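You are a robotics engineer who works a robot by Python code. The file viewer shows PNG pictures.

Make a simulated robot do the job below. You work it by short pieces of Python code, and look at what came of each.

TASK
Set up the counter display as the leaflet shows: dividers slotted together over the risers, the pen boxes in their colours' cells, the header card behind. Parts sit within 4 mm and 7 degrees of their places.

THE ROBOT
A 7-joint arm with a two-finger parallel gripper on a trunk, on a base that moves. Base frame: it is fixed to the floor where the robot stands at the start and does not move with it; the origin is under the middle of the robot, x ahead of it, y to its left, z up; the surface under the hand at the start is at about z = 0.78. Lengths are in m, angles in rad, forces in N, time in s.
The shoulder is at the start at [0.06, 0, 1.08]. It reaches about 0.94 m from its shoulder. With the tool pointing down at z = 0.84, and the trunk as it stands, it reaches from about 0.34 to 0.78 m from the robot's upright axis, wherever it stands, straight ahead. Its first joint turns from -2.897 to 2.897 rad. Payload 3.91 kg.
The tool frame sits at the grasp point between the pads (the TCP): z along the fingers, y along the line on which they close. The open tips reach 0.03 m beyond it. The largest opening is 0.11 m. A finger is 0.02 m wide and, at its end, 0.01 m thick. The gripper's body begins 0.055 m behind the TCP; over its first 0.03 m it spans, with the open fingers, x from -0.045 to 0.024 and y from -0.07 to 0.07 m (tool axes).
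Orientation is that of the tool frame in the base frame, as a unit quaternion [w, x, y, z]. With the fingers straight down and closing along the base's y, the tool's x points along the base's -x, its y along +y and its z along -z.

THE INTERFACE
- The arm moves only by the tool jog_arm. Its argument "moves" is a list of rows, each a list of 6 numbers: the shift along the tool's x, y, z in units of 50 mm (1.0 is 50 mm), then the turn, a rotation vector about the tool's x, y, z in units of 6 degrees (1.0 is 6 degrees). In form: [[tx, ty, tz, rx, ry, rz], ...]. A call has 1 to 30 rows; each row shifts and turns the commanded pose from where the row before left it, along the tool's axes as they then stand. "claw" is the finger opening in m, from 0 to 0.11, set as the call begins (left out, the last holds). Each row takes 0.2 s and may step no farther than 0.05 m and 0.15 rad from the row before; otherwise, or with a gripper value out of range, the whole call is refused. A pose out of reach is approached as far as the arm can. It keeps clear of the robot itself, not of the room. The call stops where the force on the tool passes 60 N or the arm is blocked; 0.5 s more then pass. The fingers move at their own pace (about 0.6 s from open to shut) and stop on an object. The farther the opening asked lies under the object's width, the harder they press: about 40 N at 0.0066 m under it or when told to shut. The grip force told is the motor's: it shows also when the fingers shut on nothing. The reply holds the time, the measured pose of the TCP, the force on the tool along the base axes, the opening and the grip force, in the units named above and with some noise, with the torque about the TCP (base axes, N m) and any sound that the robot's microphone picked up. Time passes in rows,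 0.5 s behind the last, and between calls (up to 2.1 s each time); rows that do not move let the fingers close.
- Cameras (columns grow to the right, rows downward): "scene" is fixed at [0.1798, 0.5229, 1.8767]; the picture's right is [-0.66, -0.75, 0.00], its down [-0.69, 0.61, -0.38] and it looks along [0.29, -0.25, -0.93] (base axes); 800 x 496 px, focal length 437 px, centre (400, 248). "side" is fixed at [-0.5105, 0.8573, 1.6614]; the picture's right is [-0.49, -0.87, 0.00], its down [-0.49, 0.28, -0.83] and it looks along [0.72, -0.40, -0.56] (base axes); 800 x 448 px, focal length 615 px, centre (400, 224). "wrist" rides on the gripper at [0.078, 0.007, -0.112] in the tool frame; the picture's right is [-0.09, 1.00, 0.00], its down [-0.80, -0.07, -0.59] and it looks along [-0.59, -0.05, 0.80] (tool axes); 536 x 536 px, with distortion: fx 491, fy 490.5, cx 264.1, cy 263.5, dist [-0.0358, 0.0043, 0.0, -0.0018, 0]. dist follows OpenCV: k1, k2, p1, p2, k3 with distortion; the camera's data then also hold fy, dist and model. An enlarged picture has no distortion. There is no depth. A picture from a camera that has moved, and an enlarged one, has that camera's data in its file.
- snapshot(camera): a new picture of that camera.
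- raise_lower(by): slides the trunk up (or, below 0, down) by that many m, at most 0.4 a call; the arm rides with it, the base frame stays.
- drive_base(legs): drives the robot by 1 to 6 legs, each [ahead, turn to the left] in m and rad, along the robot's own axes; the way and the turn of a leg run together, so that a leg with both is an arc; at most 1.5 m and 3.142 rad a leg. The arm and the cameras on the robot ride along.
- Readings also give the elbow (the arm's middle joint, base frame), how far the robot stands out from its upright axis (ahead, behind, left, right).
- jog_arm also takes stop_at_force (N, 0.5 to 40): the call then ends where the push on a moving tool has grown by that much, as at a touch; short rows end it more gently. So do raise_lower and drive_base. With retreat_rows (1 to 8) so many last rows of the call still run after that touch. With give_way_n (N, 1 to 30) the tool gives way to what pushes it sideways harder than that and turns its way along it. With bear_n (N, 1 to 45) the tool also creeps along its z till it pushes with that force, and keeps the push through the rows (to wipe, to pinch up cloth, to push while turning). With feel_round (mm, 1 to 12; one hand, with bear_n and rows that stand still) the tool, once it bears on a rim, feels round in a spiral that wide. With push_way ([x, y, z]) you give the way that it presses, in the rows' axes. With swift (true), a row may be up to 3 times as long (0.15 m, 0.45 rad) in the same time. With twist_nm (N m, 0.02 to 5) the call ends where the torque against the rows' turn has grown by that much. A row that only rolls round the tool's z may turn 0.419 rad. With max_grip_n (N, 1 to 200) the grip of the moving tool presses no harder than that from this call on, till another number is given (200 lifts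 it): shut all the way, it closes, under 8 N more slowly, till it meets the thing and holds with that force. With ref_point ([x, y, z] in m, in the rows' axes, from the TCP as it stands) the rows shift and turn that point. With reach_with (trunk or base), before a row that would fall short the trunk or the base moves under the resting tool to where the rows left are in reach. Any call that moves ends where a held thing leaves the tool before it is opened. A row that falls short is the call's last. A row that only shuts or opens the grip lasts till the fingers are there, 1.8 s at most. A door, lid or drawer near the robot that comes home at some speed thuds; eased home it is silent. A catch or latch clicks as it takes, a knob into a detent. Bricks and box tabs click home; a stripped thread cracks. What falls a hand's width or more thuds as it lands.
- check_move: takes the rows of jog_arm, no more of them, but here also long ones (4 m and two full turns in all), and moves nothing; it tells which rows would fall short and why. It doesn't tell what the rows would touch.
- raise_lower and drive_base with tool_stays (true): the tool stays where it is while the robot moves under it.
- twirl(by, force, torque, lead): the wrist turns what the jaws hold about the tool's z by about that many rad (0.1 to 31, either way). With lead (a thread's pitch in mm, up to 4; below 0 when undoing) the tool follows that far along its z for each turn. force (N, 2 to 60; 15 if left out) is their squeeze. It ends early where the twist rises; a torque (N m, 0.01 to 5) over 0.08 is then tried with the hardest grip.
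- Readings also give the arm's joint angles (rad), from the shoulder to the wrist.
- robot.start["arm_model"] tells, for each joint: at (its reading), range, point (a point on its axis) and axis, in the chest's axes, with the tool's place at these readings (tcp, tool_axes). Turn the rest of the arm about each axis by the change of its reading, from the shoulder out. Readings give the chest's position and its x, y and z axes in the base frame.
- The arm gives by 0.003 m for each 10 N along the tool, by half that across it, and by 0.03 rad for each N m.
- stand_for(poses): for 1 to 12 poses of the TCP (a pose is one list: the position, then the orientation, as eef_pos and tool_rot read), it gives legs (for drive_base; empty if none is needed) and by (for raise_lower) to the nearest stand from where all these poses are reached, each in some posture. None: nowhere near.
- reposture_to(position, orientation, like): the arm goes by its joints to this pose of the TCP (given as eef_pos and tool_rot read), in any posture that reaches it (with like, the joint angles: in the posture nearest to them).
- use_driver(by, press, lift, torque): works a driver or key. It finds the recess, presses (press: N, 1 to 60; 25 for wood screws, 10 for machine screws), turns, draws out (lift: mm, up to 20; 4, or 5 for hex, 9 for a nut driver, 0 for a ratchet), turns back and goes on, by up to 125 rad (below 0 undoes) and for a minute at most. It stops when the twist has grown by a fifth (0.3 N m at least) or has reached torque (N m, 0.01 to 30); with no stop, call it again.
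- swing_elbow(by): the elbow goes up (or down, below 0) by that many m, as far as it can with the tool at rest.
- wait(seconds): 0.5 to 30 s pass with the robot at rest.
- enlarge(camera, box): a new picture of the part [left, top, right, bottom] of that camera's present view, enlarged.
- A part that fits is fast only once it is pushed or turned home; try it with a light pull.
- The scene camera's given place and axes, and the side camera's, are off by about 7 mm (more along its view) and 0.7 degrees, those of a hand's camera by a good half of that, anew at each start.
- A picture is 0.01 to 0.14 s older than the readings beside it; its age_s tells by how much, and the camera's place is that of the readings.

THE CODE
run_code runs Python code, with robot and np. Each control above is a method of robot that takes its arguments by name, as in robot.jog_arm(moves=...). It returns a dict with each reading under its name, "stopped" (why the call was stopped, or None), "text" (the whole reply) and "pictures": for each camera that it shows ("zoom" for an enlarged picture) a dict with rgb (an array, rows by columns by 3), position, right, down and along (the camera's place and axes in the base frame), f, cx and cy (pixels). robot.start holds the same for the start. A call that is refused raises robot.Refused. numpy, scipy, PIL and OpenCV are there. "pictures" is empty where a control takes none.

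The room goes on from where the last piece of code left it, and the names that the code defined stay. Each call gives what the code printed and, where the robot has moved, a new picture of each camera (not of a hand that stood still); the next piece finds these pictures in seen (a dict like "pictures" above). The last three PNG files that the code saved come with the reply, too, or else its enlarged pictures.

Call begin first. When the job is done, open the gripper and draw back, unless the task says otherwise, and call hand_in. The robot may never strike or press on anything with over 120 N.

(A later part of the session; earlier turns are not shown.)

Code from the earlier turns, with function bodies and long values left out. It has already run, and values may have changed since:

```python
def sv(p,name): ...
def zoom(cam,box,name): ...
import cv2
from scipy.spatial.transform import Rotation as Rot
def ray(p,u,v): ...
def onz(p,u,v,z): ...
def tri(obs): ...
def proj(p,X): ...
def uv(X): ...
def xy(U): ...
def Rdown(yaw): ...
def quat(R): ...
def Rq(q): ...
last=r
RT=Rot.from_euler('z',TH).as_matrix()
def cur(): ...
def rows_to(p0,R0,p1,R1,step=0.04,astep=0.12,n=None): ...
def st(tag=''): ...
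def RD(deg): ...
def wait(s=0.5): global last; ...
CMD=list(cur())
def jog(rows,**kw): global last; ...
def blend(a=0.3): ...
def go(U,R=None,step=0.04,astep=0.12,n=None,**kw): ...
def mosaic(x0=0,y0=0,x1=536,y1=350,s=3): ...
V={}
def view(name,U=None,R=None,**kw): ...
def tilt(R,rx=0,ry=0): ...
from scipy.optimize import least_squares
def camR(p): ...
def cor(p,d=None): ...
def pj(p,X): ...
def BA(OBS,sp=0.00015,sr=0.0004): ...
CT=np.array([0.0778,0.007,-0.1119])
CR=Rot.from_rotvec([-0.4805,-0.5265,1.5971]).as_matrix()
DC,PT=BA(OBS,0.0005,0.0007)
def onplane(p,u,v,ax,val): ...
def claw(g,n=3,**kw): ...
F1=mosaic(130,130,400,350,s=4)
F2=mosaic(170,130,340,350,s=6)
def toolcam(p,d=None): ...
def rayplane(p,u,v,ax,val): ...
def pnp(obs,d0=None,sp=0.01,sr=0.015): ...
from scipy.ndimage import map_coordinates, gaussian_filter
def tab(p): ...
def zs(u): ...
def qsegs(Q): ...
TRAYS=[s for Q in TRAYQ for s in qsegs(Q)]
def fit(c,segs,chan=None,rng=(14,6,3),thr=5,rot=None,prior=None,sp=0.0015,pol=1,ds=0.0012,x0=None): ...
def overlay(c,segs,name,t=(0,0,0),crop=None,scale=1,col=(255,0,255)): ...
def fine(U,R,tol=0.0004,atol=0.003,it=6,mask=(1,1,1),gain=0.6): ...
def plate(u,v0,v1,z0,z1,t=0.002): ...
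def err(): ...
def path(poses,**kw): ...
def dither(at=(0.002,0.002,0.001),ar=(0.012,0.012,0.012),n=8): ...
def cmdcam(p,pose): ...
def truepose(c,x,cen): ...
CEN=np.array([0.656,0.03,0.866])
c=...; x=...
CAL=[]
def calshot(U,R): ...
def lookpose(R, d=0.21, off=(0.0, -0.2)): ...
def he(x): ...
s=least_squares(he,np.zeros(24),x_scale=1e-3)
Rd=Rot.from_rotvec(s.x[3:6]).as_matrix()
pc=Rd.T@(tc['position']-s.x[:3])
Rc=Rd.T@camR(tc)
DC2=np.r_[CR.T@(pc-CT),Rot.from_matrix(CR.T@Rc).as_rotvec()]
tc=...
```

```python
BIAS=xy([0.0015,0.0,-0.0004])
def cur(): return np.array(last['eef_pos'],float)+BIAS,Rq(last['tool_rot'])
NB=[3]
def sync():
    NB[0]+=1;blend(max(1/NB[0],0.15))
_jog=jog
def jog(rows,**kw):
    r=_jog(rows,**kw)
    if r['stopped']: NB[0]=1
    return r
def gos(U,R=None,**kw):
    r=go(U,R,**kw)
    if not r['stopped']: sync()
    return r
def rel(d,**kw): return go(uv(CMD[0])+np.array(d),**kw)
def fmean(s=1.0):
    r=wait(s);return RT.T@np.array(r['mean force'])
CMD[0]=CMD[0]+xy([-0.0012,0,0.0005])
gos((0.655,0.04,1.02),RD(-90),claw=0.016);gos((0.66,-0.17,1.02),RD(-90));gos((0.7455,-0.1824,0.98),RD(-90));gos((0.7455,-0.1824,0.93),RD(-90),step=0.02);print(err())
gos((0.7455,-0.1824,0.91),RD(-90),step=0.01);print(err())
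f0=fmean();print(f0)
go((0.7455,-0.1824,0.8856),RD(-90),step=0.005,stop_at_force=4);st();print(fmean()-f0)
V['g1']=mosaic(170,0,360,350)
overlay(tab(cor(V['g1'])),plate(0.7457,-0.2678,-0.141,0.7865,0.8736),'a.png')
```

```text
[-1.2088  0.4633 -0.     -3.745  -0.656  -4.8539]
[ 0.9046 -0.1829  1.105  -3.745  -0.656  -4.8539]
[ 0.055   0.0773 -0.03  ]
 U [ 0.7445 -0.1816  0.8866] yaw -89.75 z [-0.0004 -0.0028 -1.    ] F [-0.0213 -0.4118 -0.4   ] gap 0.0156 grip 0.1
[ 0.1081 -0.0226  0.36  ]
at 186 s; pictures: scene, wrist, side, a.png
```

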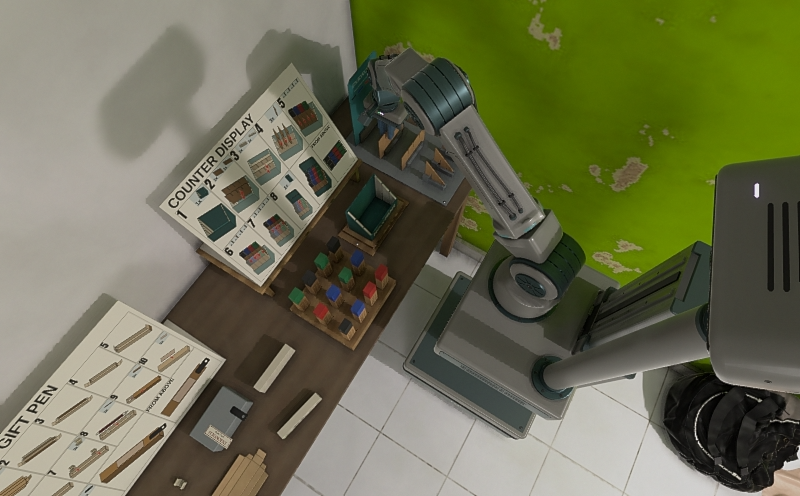

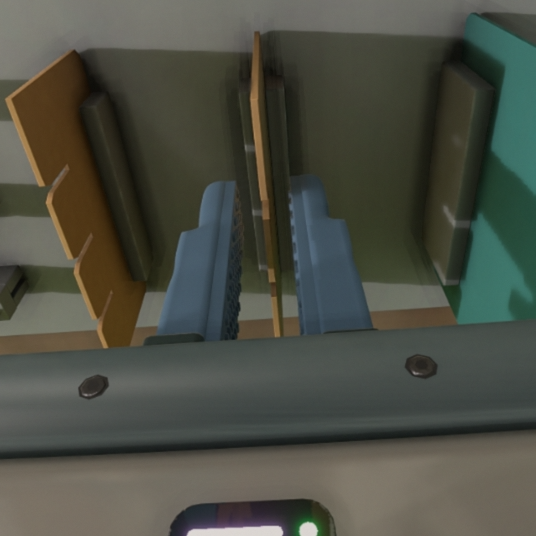

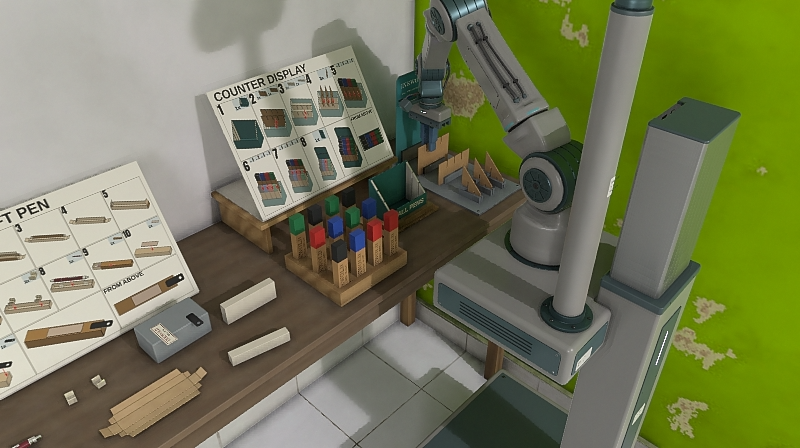

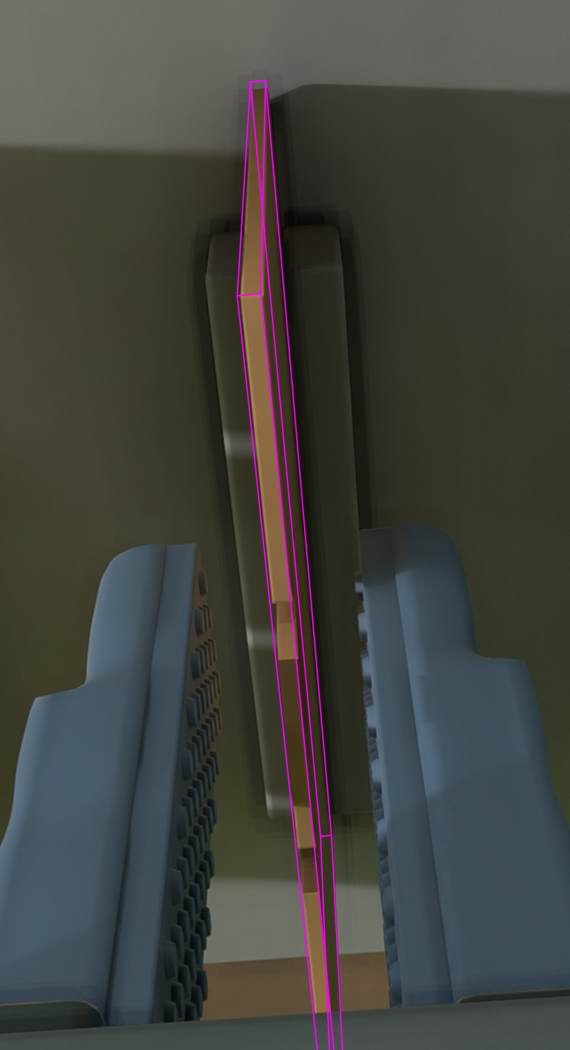

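```python
def campose(c): return truepose(c,np.zeros(6),CEN)
def tosegs(segs,p,R): return [tuple(R.T@(np.array(q)-p) for q in s) for s in segs]
def fromsegs(segs,p,R): return [tuple(R@np.array(q)+p for q in s) for s in segs]
pg,Rg=campose(tab(cor(V['g1'])));print(pg,Rot.from_matrix(Rg@(RT.T@RD(-90)).T).as_rotvec())
HELD=tosegs(plate(0.7457,-0.2678,-0.141,0.7865,0.8736),pg,Rg);print([h[0] for h in HELD[:4]])
claw(0.0,6,max_grip_n=30);st();print(fmean()-f0)
rel([0,0,0.03],step=0.005,stop_at_force=6);st();print(fmean()-f0)
gos((0.7455,-0.1824,0.99),RD(-90),step=0.02);gos((0.70,-0.1824,1.04),RD(-90),step=0.02);wait();st()
V['g2']=mosaic(170,0,360,350)
overlay(toolcam(V['g2']),HELD,'a.png')
```

```text
[ 0.7453 -0.1824  0.8841] [-0.0039 -0.002   0.0024]
[array([-0.085 , -0.001 ,  0.0979]), array([ 0.0418, -0.0007,  0.0974]), array([ 0.0415, -0.0005,  0.0103]), array([-0.0853, -0.0008,  0.0108])]
 U [ 0.7446 -0.1816  0.8862] yaw -89.75 z [ 0.0012 -0.0016 -1.    ] F [-0.2363  0.5951 -0.3   ] gap 0.0008 grip 39.7
[ 0.1148 -0.0351  0.15  ]
 U [ 0.7455 -0.1824  0.9145] yaw -89.75 z [-0.0004 -0.0028 -1.    ] F [ 0.1328 -0.2497 -0.6   ] gap 0.0008 grip 40.1
[-0.2511 -0.2056 -0.09  ]
 U [ 0.6995 -0.1828  1.0403] yaw -89.75 z [-0.0004 -0.0028 -1.    ] F [-0.1541 -0.162   0.2   ] gap 0.0008 grip 39.2
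at 195 s; pictures: scene, wrist, side, a.png
```

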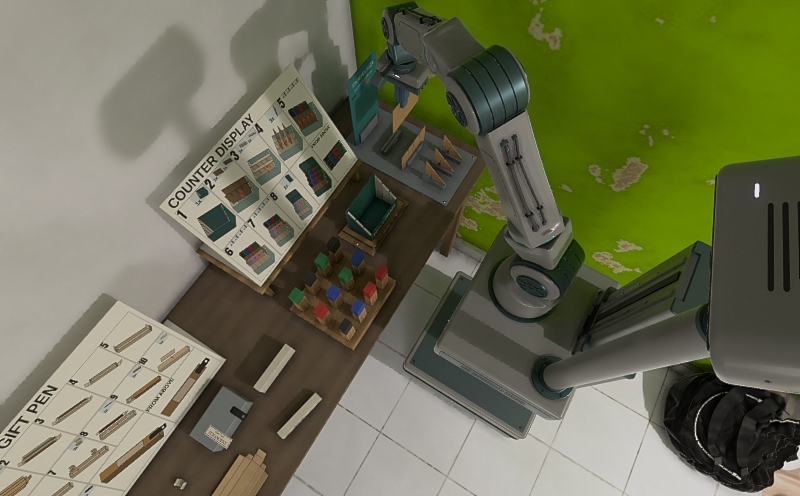

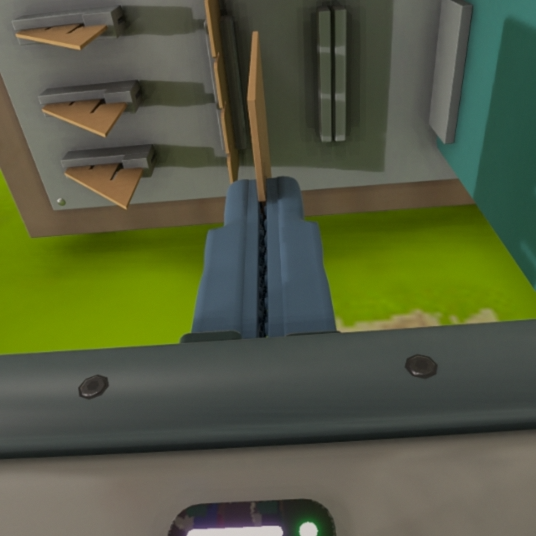

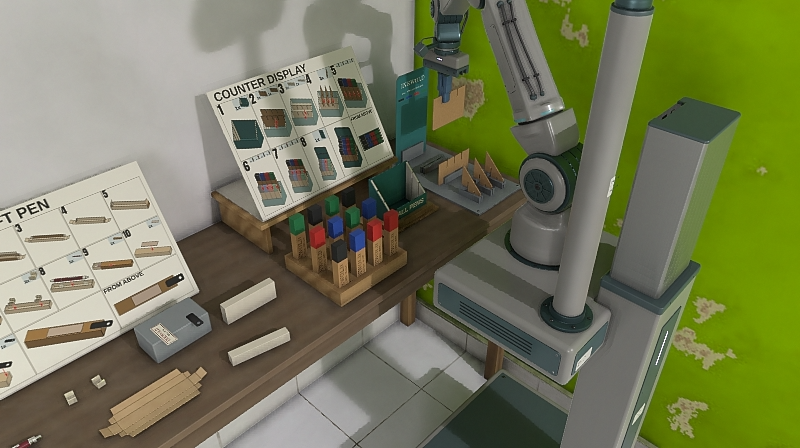

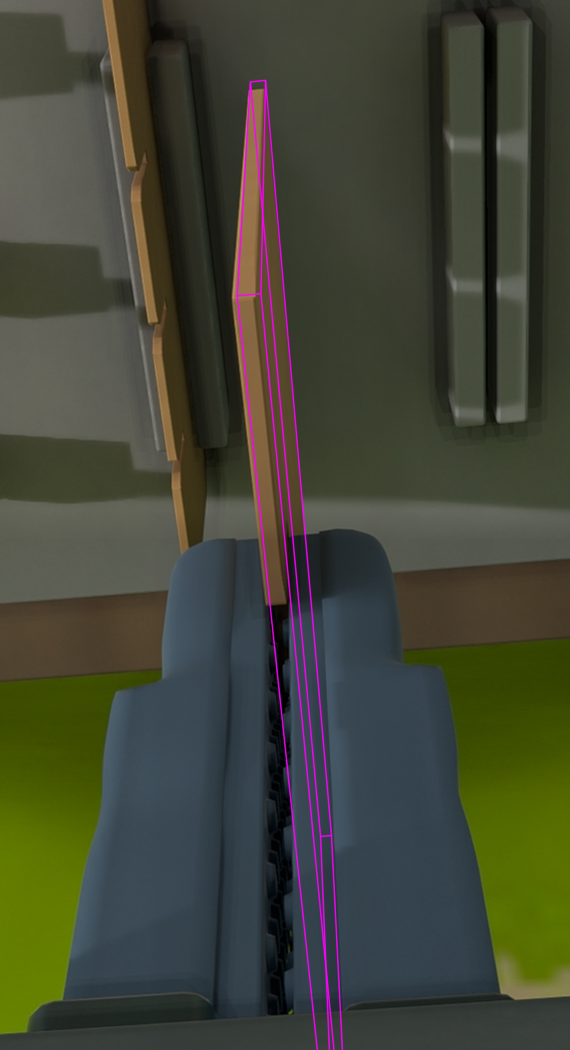

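```python
tc=toolcam(V['g2'])
print(rayplane(tc,250,90,2,0.0935),rayplane(tc,264,89,2,0.0935),rayplane(tc,232,297,2,0.0103),rayplane(tc,256,296,2,0.0103),rayplane(tc,265,605,2,0.0103),rayplane(tc,286,604,2,0.0103))
def box_segs(lo,hi):
    c=np.array([[x,y,z] for x in (lo[0],hi[0]) for y in (lo[1],hi[1]) for z in (lo[2],hi[2])]);m=c.mean(0)
    return [(c[i],c[j],m) for i in range(8) for j in range(i+1,8) if bin(i^j).count('1')==1]
HELD=box_segs((-0.0852,-0.001,0.0103),(0.0416,0.001,0.0975))
G={}
def gauge(box=(130,0,420,345),s=3,rng=(14,7,4,2),segs=None,quiet=False):
    wait(0.6);z=mosaic(*box,s=s);c=tab(cor(z))
    x,n,m=fit(c,TRAYS if segs is None else segs,rng=rng,rot=CEN,prior=[0.001]*3+[0.002]*3)
    pt,Rt=truepose(c,x,CEN);G.update(z=z,c=c,x=x,p=pt,R=Rt)
    if not quiet: print('gauge n',n,'m %.2f'%m,'p',np.round(pt*1000,2),'x',np.round(x*1000,1))
    return pt,Rt
def show(name='a.png',extra=(),crop=None,scale=1):
    z=toolcam(G['z']);overlay(z,tosegs(TRAYS+list(extra),G['p'],G['R'])+list(HELD),name,crop=crop,scale=scale)
def heldpts(pts): return np.array([G['R']@np.array(q)+G['p'] for q in pts])
gos((0.6667,0.05205,1.04),RD(-90));gos((0.6667,0.05205,1.0),RD(-90),step=0.01);f0=fmean()
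go((0.6667,0.05205,0.988),RD(-90),step=0.004,stop_at_force=3)
gauge();PTS=[(0.0416,0,0.0975),(-0.0852,0,0.0975),(0.0416,0,0.0103),(-0.0852,0,0.0103)];print(heldpts(PTS)*1000);show()
```

```text
[ 0.0415 -0.0007  0.0935] [0.0415 0.0011 0.0935] [ 0.0414 -0.0009  0.0103] [0.0413 0.0011 0.0103] [ 0.0119 -0.001   0.0103] [0.0118 0.001  0.0103]
gauge n 160 m 0.72 p [666.49  52.59 989.05] x [-0.2  0.  -0.3  2.   0.5  0.1]
[[666.5413  93.6825 891.333 ]
 [666.9361 -33.1151 891.9969]
 [666.3806  94.1385 978.5317]
 [666.7754 -32.6591 979.1955]]
at 200 s; pictures: scene, wrist, side, a.png
```

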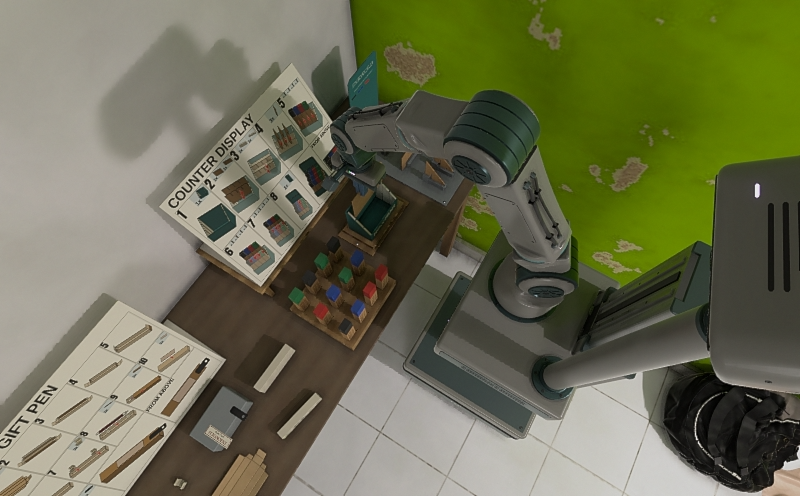

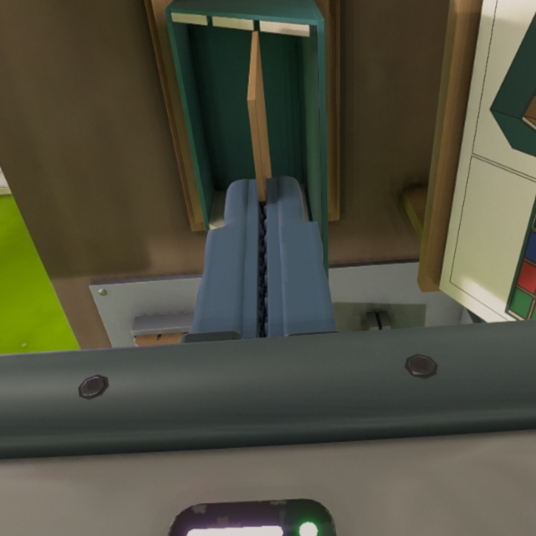

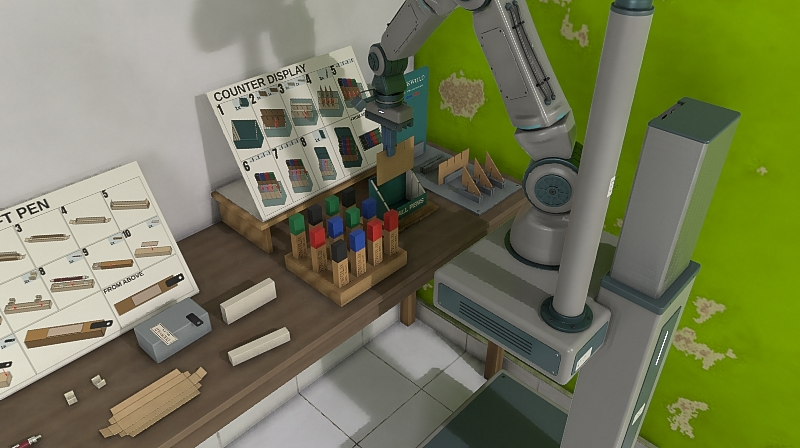

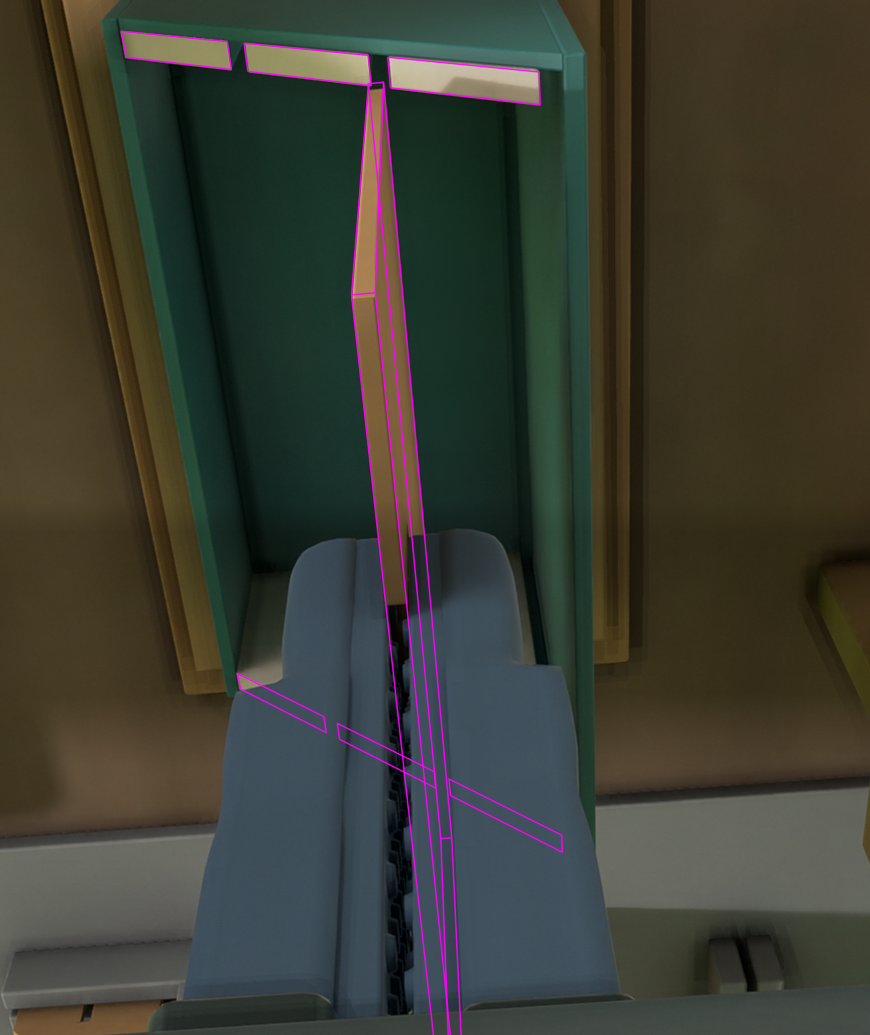

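```python
rel([0,0,-0.010],step=0.002,stop_at_force=2.5);gauge();print(heldpts(PTS)*1000,fmean()-f0)
if not last['stopped']:
    r=rel([0,0,-0.014],step=0.001,stop_at_force=2.5);gauge();print(heldpts(PTS)*1000,fmean()-f0)
show(crop=(200,0,700,400))
zoom('scene',[335,150,415,230],'b.png');
```

```text
gauge n 149 m 0.22 p [668.23  51.12 969.31] x [  1.7   2.3   8.8   1.3 -26.4  12.2]
[[666.1429  92.3474 871.6745]
 [665.1271 -34.4475 872.1878]
 [668.307   92.683  958.847 ]
 [667.2912 -34.1119 959.3603]] [-0.0598 -0.264   0.09  ]
gauge n 148 m 0.16 p [668.22  50.4  956.22] x [  1.    1.3   7.7 -10.8 -25.1   3.4]
[[665.9407  92.6755 859.0314]
 [666.0361 -34.1214 858.1542]
 [667.9553  92.074  946.206 ]
 [668.0507 -34.723  945.3288]] [ 0.0696 -0.2513  0.22  ]
at 208 s; pictures: scene, wrist, side, a.png, b.png
```

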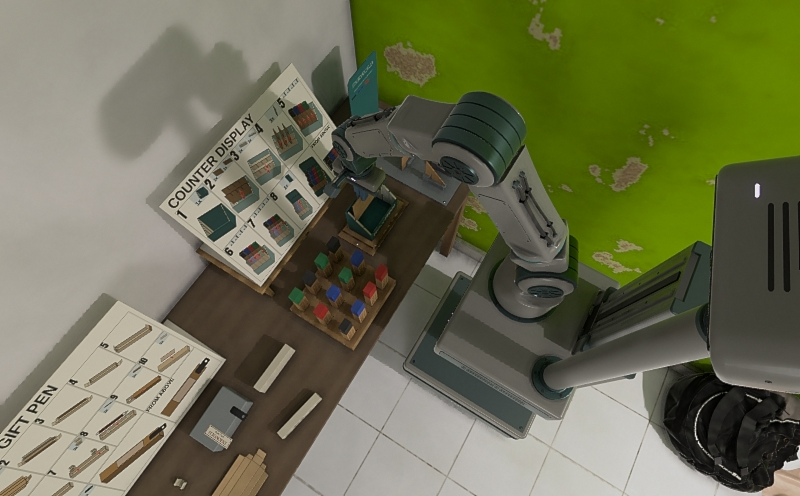

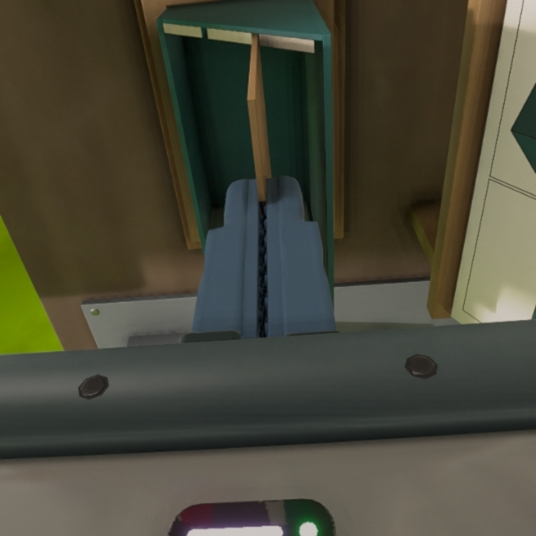

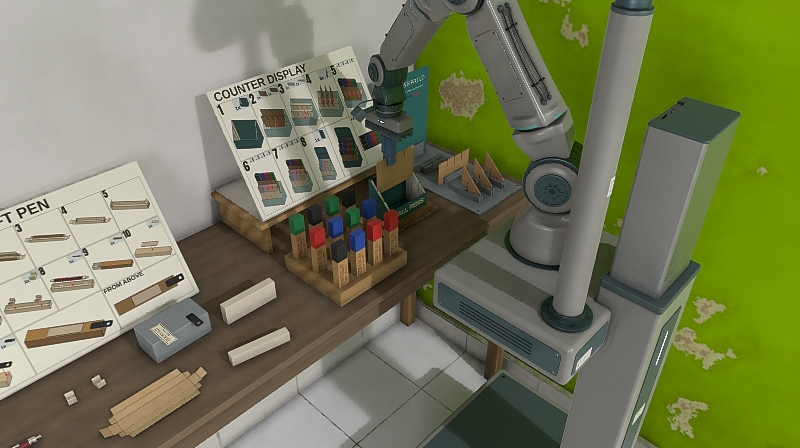

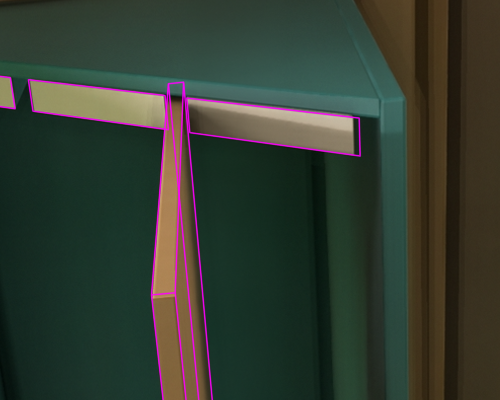

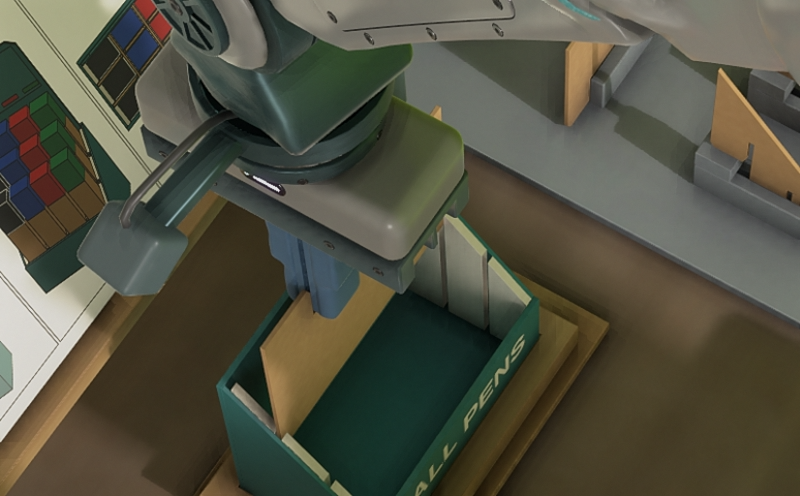

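```python
import inspect
def fit(c,segs,chan=None,rng=(14,6,3),thr=5,rot=None,prior=None,sp=0.0015,pol=1,ds=0.0012,x0=None,mask=None):
    im=c['rgb'].astype(np.float32)
    g=gaussian_filter(im[...,0] if chan is None else chan(im),1.0)
    P=[];D=[];I=[]
    for a,b,ins in segs:
        n=max(3,int(np.linalg.norm(b-a)/ds))
        for t in np.linspace(0.15,0.85,n) if n<6 else np.linspace(0.07,0.93,n): P.append(a+(b-a)*t);D.append((b-a)/np.linalg.norm(b-a));I.append(ins)
    P,D,I=map(np.array,(P,D,I));x=np.zeros(6) if x0 is None else np.array(x0,float)
    if prior is None: prior=[sp]*3+([0.01]*3 if rot is not None else [1e-6]*3)
    prior=np.array(prior);cen=P.mean(0) if rot is None else np.array(rot)
    def T(x,X): return Rot.from_rotvec(x[3:]).apply(X-cen)+cen+x[:3]
    H,W=g.shape
    for R_ in rng:
        a=pj(c,T(x,P));t=pj(c,T(x,P+D*1e-4))-a;t/=np.linalg.norm(t,axis=1)[:,None];n=np.stack([-t[:,1],t[:,0]],1)
        n*=np.sign(np.sum(n*(pj(c,T(x,I))-a),1))[:,None]
        s=np.arange(-R_,R_+.01,0.25)
        S=a[:,None]+n[:,None]*s[None,:,None]
        pr=sum(map_coordinates(g,[S[...,1]+k*t[:,None,1],S[...,0]+k*t[:,None,0]],order=1,mode='nearest') for k in (-1.5,0,1.5))/3
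        gr=np.gradient(gaussian_filter(pr,(0,2),mode='nearest'),0.25,axis=1);gr=gr*pol if pol else abs(gr)
        k=gr.argmax(1);ok=(gr.max(1)>thr)&(k>0)&(k<len(s)-1)&(a[:,0]>3)&(a[:,0]<W-3)&(a[:,1]>3)&(a[:,1]<H-3)
        if mask is not None: ok&=~mask[a[:,1].astype(int).clip(0,H-1),a[:,0].astype(int).clip(0,W-1)]
        E=a+n*s[k][:,None]
        if ok.sum()<5: print('fit: too few');return x,0,99
        rf=lambda x:np.sum((pj(c,T(x,P[ok]))-E[ok])*n[ok],1)
        sc=max(1.2,R_/4)
        for it in range(8):
            r=rf(x);J=np.stack([(rf(x+np.eye(6)[j]*1e-6)-r)/1e-6 for j in range(6)],1)
            w=1/(1+(r/sc)**2)/(2.0*sc)**2      # edge samples are not independent
            x=x-np.linalg.solve(J.T@(J*w[:,None])+np.diag(1/prior**2),J.T@(w*r)+x/prior**2)
    r=rf(x);return x,int((abs(r)<1.5).sum()),float(np.median(abs(r)))
def handmask(z,gap=None,extra=()):
    tc=toolcam(z);g=(last['finger_gap'] if gap is None else gap)/2;m=np.zeros(z['rgb'].shape[:2],np.uint8)
    bs=[((-0.01,g,0),(0.01,g+0.0105,0.03)),((-0.01,-g-0.0105,0),(0.01,-g,0.03)),((-0.01,g,-0.05),(0.01,g+0.016,0.002)),((-0.01,-g-0.016,-0.05),(0.01,-g,0.002)),((-0.04,-0.06,-0.08),(0.025,0.06,-0.054))]
    for pts in [np.array([q for s in box_segs(*b) for q in s[:2]]) for b in bs]+[np.array([q for s in e for q in s[:2]]) for e in extra if len(e)]:
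        cv2.fillConvexPoly(m,cv2.convexHull(pj(tc,pts).astype(np.int32)),1)
    return cv2.dilate(m,np.ones((7,7),np.uint8))>0
def gauge(box=(130,0,420,345),s=3,rng=(14,7,4,2),segs=None,quiet=False):
    wait(0.6);z=mosaic(*box,s=s);c=tab(cor(z))
    x,n,m=fit(c,TRAYS if segs is None else segs,rng=rng,rot=CEN,prior=[0.0007]*3+[0.0015]*3,mask=handmask(z,extra=[HELD]))
    pt,Rt=truepose(c,x,CEN);G.update(z=z,c=c,x=x,p=pt,R=Rt)
    if not quiet: print('gauge n',n,'m %.2f'%m,'p',np.round(pt*1000,2),'x',np.round(x*1000,1))
    return pt,Rt
gauge();print(heldpts(PTS)*1000)
r=rel([0,0,-0.035],step=0.004,stop_at_force=4);st();print(fmean()-f0)
if not r['stopped']:
    r=rel([0,0,-0.034],step=0.004,stop_at_force=4);st();print(fmean()-f0)
if not r['stopped']:
    r=rel([0,0,-0.010],step=0.0007,stop_at_force=3);st();print(fmean()-f0)
gauge();print(heldpts(PTS)*1000);show(scale=0.7)
```

```text
gauge n 144 m 0.56 p [666.63  52.69 963.97] x [ 0.2 -0.1  0.  -0.9  0.1  0.7]
[[666.6942  94.     866.3442]
 [667.1244 -32.7987 866.7229]
 [666.5122  94.2599 953.5436]
 [666.9425 -32.5388 953.9223]]
 U [0.6667 0.0527 0.9292] yaw -89.85 z [-0.0004 -0.0028 -1.    ] F [ 0.5525 -0.5872 -0.5   ] gap 0.0007 grip 39.7
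[-0.132   0.2181  0.14  ]
 U [0.6668 0.0534 0.8959] yaw -89.85 z [-0.0004 -0.0028 -1.    ] F [ 0.3904 -0.4331 -0.4   ] gap 0.0007 grip 39.8
[0.0316 0.0008 0.28  ]
STOPPED: stopped in row 13: the force on the tool changed by as much as was asked; the commanded pose now lies on the row's line, as far along as the tool got
 U [0.6669 0.0523 0.8887] yaw -89.85 z [ 0.0024 -0.0032 -1.    ] F [ 1.4479  0.2893 -0.3   ] gap 0.0007 grip 39.5
[0.4208 0.2478 0.85  ]
gauge n 132 m 0.51 p [666.48  52.87 886.95] x [-0.2  0.2  0.7 -0.2  0.1  0.1]
[[666.6637  94.0084 789.2589]
 [667.0435 -32.7896 789.8577]
 [666.3848  94.4194 876.4575]
 [666.7645 -32.3786 877.0563]]
at 220 s; pictures: scene, wrist, side, a.png
```

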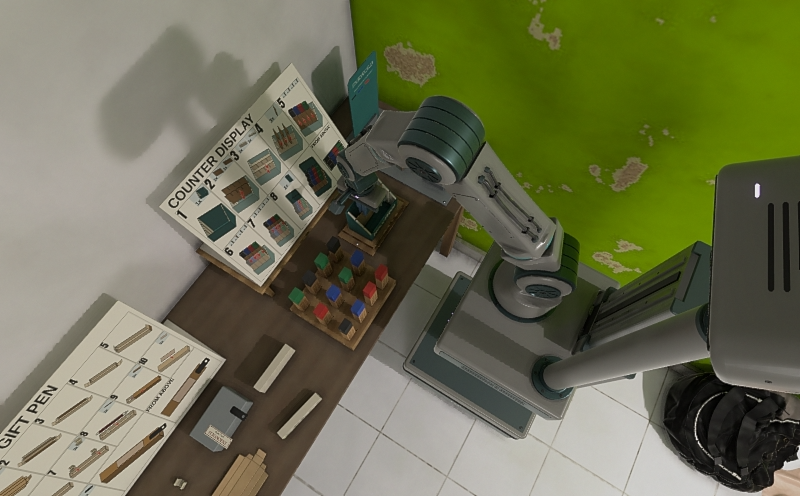

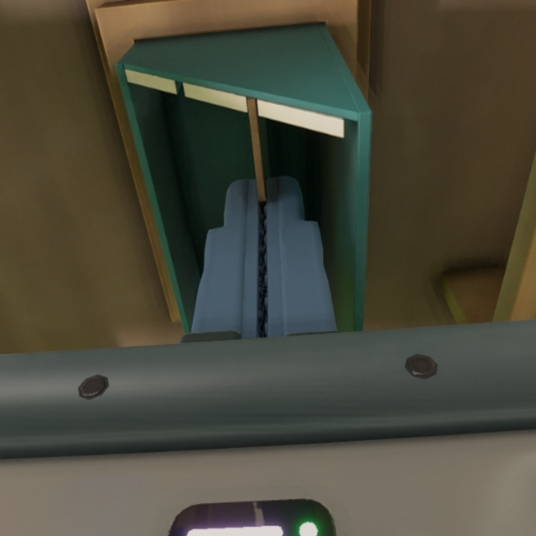

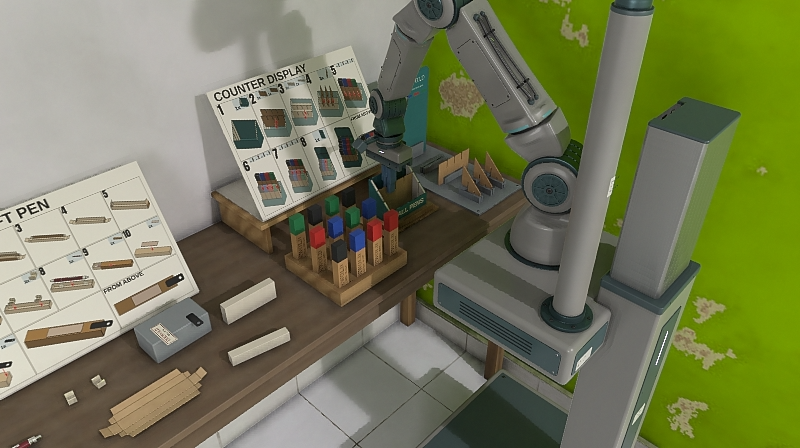

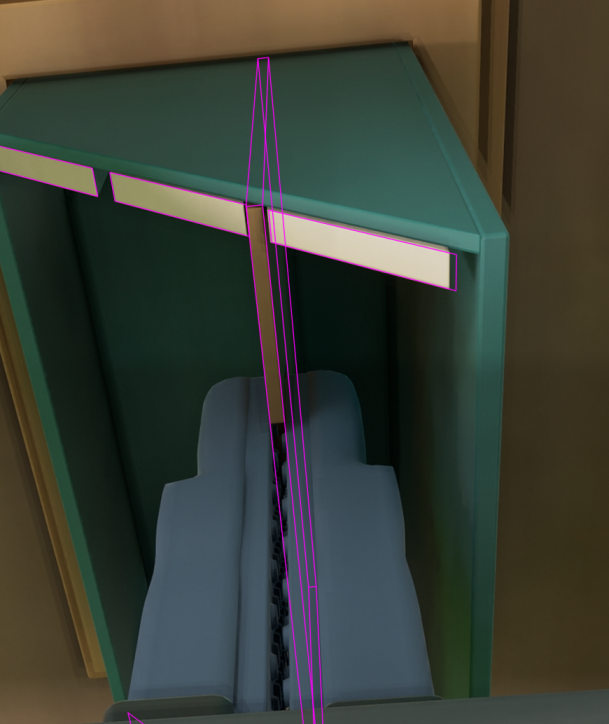

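```python
def jog(rows,**kw):
    global last
    for i in range(0,len(rows),30):
        rr=[[float(x) for x in w] for w in rows[i:i+30]]
        last=robot.jog_arm(moves=rr,**kw);tr=[(CMD[0].copy(),CMD[1].copy())]
        for w in rr:
            CMD[0]=CMD[0]+CMD[1]@np.array(w[:3])*0.05
            CMD[1]=CMD[1]@Rot.from_rotvec(np.array(w[3:])*np.radians(6)).as_matrix();tr.append((CMD[0].copy(),CMD[1].copy()))
        if last['stopped']:
            print('STOPPED:',last['stopped'][:110]);p,R=cur()
            if "row's line" in last['stopped']:
                best=None
                for (a,Ra),(b,Rb) in zip(tr[:-1],tr[1:]):
                    t=np.clip((p-a)@(b-a)/max((b-a)@(b-a),1e-12),0,1);q=a+t*(b-a);d=np.linalg.norm(q-p)
                    if best is None or d<best[0]: best=(d,q,Ra if t<0.5 else Rb)
                CMD[0],CMD[1]=best[1],best[2];NB[0]=min(NB[0],3)
            else: CMD[0],CMD[1]=p,R;NB[0]=1
            break
    return last
CMD[0]=xy([0.6667,0.05205,0.8872]);CMD[1]=RD(-90);NB[0]=3
claw(0.008,4);st()
rel([0,0,0.04],step=0.008,stop_at_force=4);sync()
gos((0.66,0.05,1.0),RD(-90),claw=0.016);gos((0.67,-0.17,1.0),RD(-90));gos((0.6708,-0.1824,0.95),RD(-90));gos((0.6708,-0.1824,0.91),RD(-90),step=0.02);print(err())
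gos((0.6708,-0.1824,0.89),RD(-90),step=0.01);print(err())
f0=fmean()
go((0.6708,-0.1824,0.8645),RD(-90),step=0.005,stop_at_force=4);st();print(fmean()-f0)
V['g1']=mosaic(170,0,360,350)
SP=plate(0.6709,-0.2678,-0.141,0.7865,0.8515)
overlay(tab(cor(V['g1'])),SP,'a.png');print(campose(tab(cor(V['g1'])))[0])
```

```text
U [0.6665 0.0522 0.8884] yaw -90.17 z [-0.0028  0.0004 -1.    ] F [0.3082 0.324  0.8   ] gap 0.0074 grip 0.0
[ 0.1579 -0.9855 -0.17    1.3663  1.011  -0.0974]
[-0.5825  0.663  -1.105   1.3663  1.011  -0.0974]
 U [ 0.6726 -0.1818  0.8651] yaw -90.01 z [-0.0012  0.0016 -1.    ] F [-0.0877 -0.2869  0.4   ] gap 0.0153 grip 0.1
[-0.1028 -0.0627 -0.08  ]
[ 0.6714 -0.1817  0.8648]
at 232 s; pictures: scene, wrist, side, a.png
```

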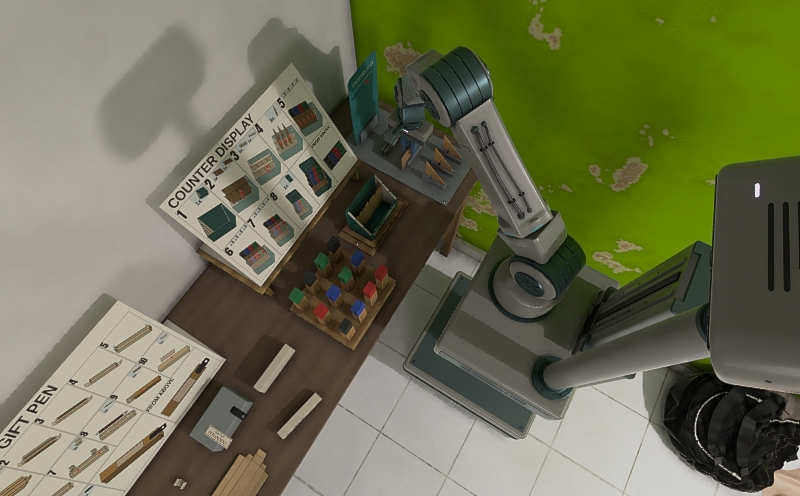

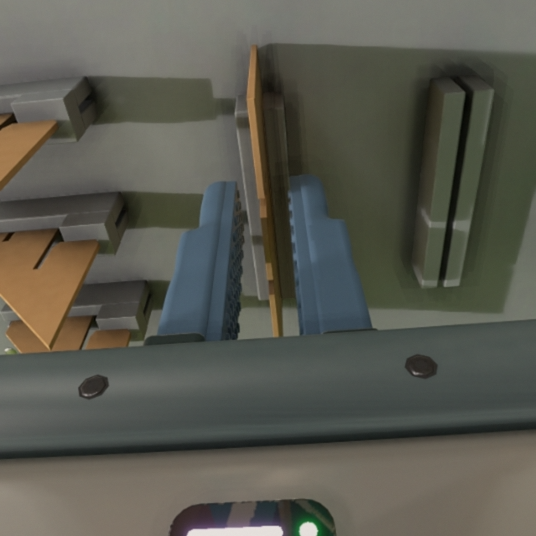

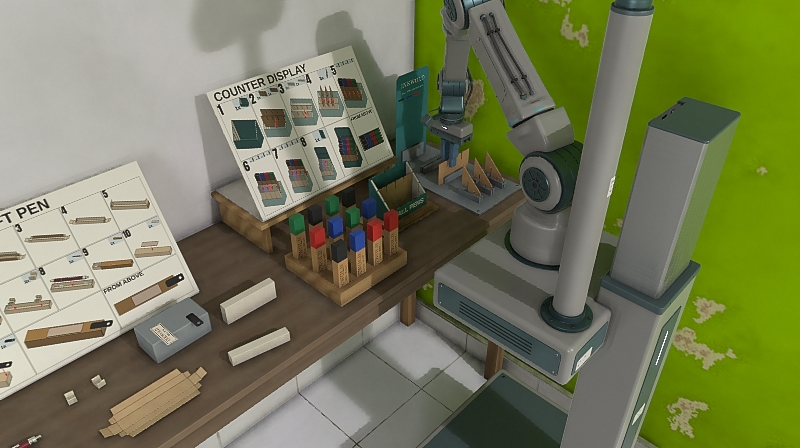

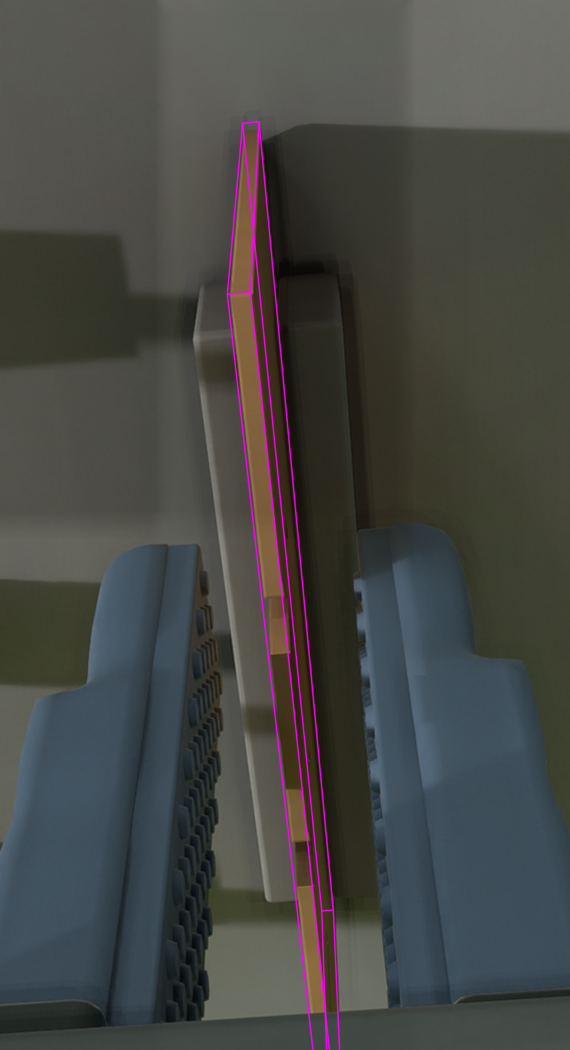

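```python
pg,Rg=campose(tab(cor(V['g1'])));H0=tosegs(SP,pg,Rg);print([h[0] for h in H0[:4]])
claw(0.0,6,max_grip_n=200);st();print(fmean()-f0)
rel([0,0,0.03],step=0.005,stop_at_force=6);print(fmean()-f0)
gos((0.6708,-0.1824,1.01),RD(-90),step=0.02)
HELD=box_segs((-0.0859,-0.001,0.0130),(0.0409,0.001,0.0782));PTS=[(0.0409,0,0.0782),(-0.0859,0,0.0782),(0.0409,0,0.013),(-0.0859,0,0.013)]
gos((0.6448,0.0527,1.01),RD(-90));gos((0.6448,0.0527,0.97),RD(-90),step=0.01);f0=fmean()
go((0.6448,0.0527,0.948),RD(-90),step=0.004,stop_at_force=3)
gauge();print(heldpts(PTS)*1000);show()
```

```text
[array([-0.086 , -0.0013,  0.0784]), array([ 0.0408, -0.0015,  0.0782]), array([ 0.0408, -0.0015,  0.0132]), array([-0.086 , -0.0014,  0.0134])]
 U [ 0.6723 -0.1822  0.8653] yaw -90.01 z [-0.0012  0.0016 -1.    ] F [0.7705 0.8101 0.4   ] gap 0.0007 grip 38.8
[-0.0383  0.0117  0.19  ]
[-0.2394 -0.1673 -0.11  ]
gauge n 149 m 0.75 p [644.56  53.23 947.56] x [-0.5  0.1  0.3 -0.4  0.1  0.4]
[[644.6129  94.1555 869.3753]
 [644.3521 -32.6442 869.3294]
 [644.6382  94.1318 934.5753]
 [644.3774 -32.6679 934.5294]]
at 245 s; pictures: scene, wrist, side, a.png
```

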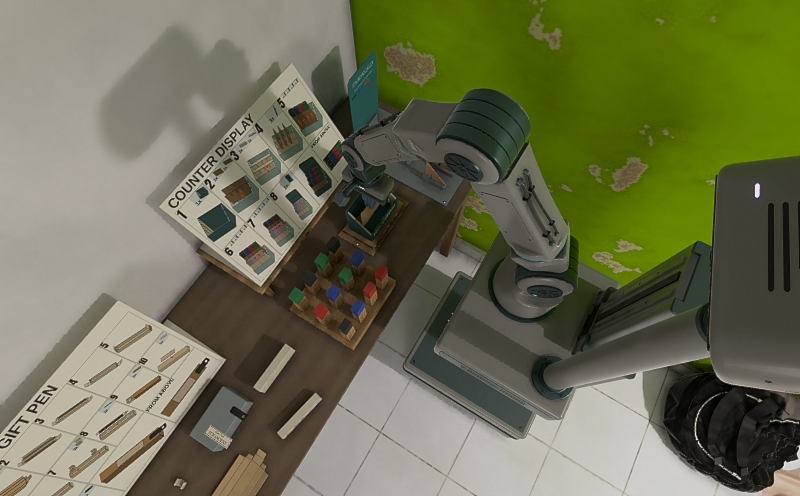

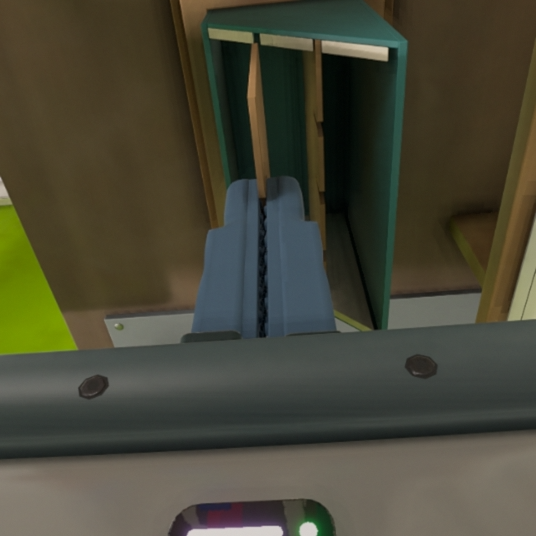

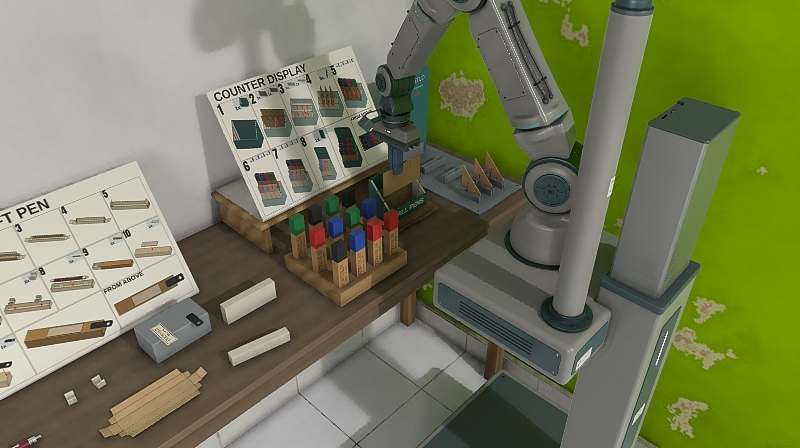

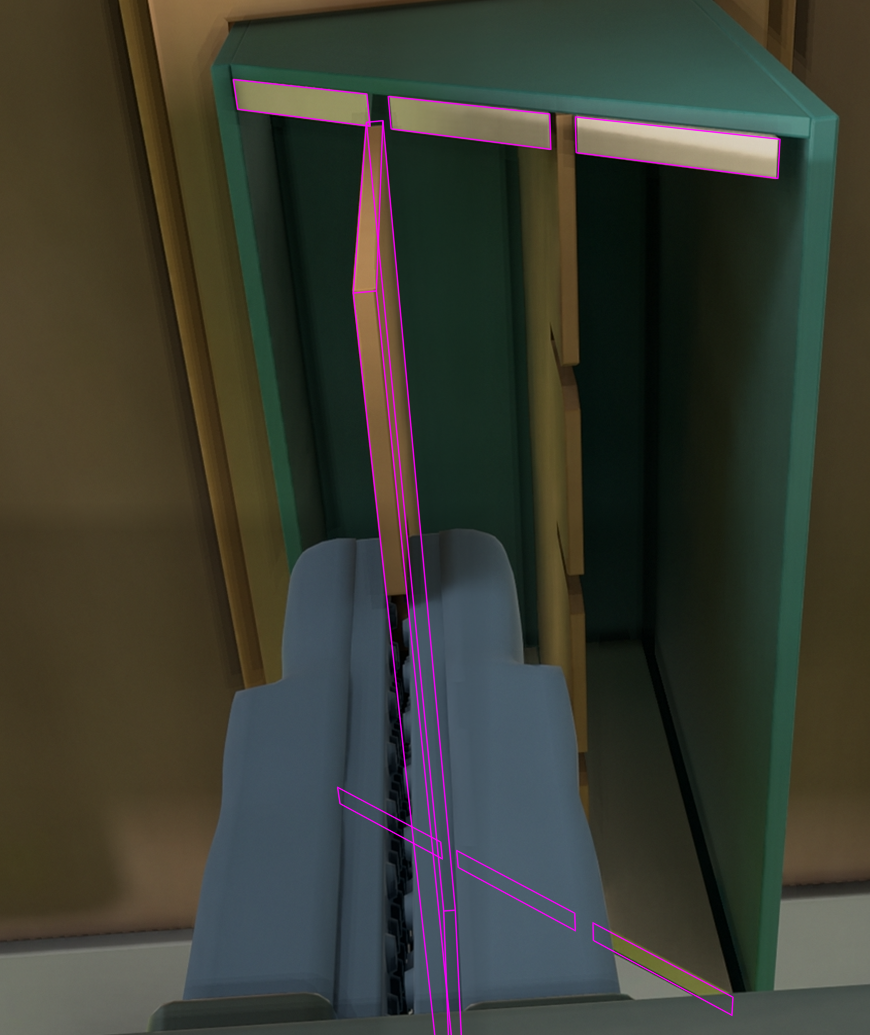

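```python
r=rel([0.0003,-0.0004,-0.009],step=0.002,stop_at_force=2.5);gauge();print(heldpts(PTS)*1000,fmean()-f0)
if not r['stopped']:
    r=rel([0,0,-0.014],step=0.001,stop_at_force=2.5);print(fmean()-f0)
if not r['stopped']:
    r=rel([0,0,-0.051],step=0.004,stop_at_force=4);print(fmean()-f0)
if not r['stopped']:
    r=rel([0,0,-0.010],step=0.0007,stop_at_force=3);st();print(fmean()-f0)
gauge();print(heldpts(PTS)*1000);show(scale=0.6)
```

```text
gauge n 148 m 0.74 p [645.49  52.21 937.97] x [-0.6  0.8  0.  -0.4 -0.   0.4]
[[645.4637  93.261  859.8445]
 [645.3385 -33.5388 859.6047]
 [645.5208  93.1376 925.0443]
 [645.3956 -33.6621 924.8046]] [0.4601 0.0685 0.14  ]
[ 0.3788 -0.0949  0.28  ]
[0.2904 0.0263 0.05  ]
STOPPED: stopped in row 12: the force on the tool changed by as much as was asked; the commanded pose now lies on the r
 U [0.6465 0.0535 0.8677] yaw -90.17 z [-0.0012  0.0016 -1.    ] F [ 0.1754  0.5738 -0.1   ] gap 0.0007 grip 38.5
[0.1926 0.0143 0.57  ]
gauge n 121 m 0.74 p [645.28  53.24 868.08] x [-0.2  1.1  0.5  0.8 -0.6 -1. ]
[[645.2526  94.0842 789.8572]
 [645.3631 -32.7158 789.9403]
 [645.2419  94.1269 855.0572]
 [645.3524 -32.673  855.1403]]
at 261 s; pictures: scene, wrist, side, a.png
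```

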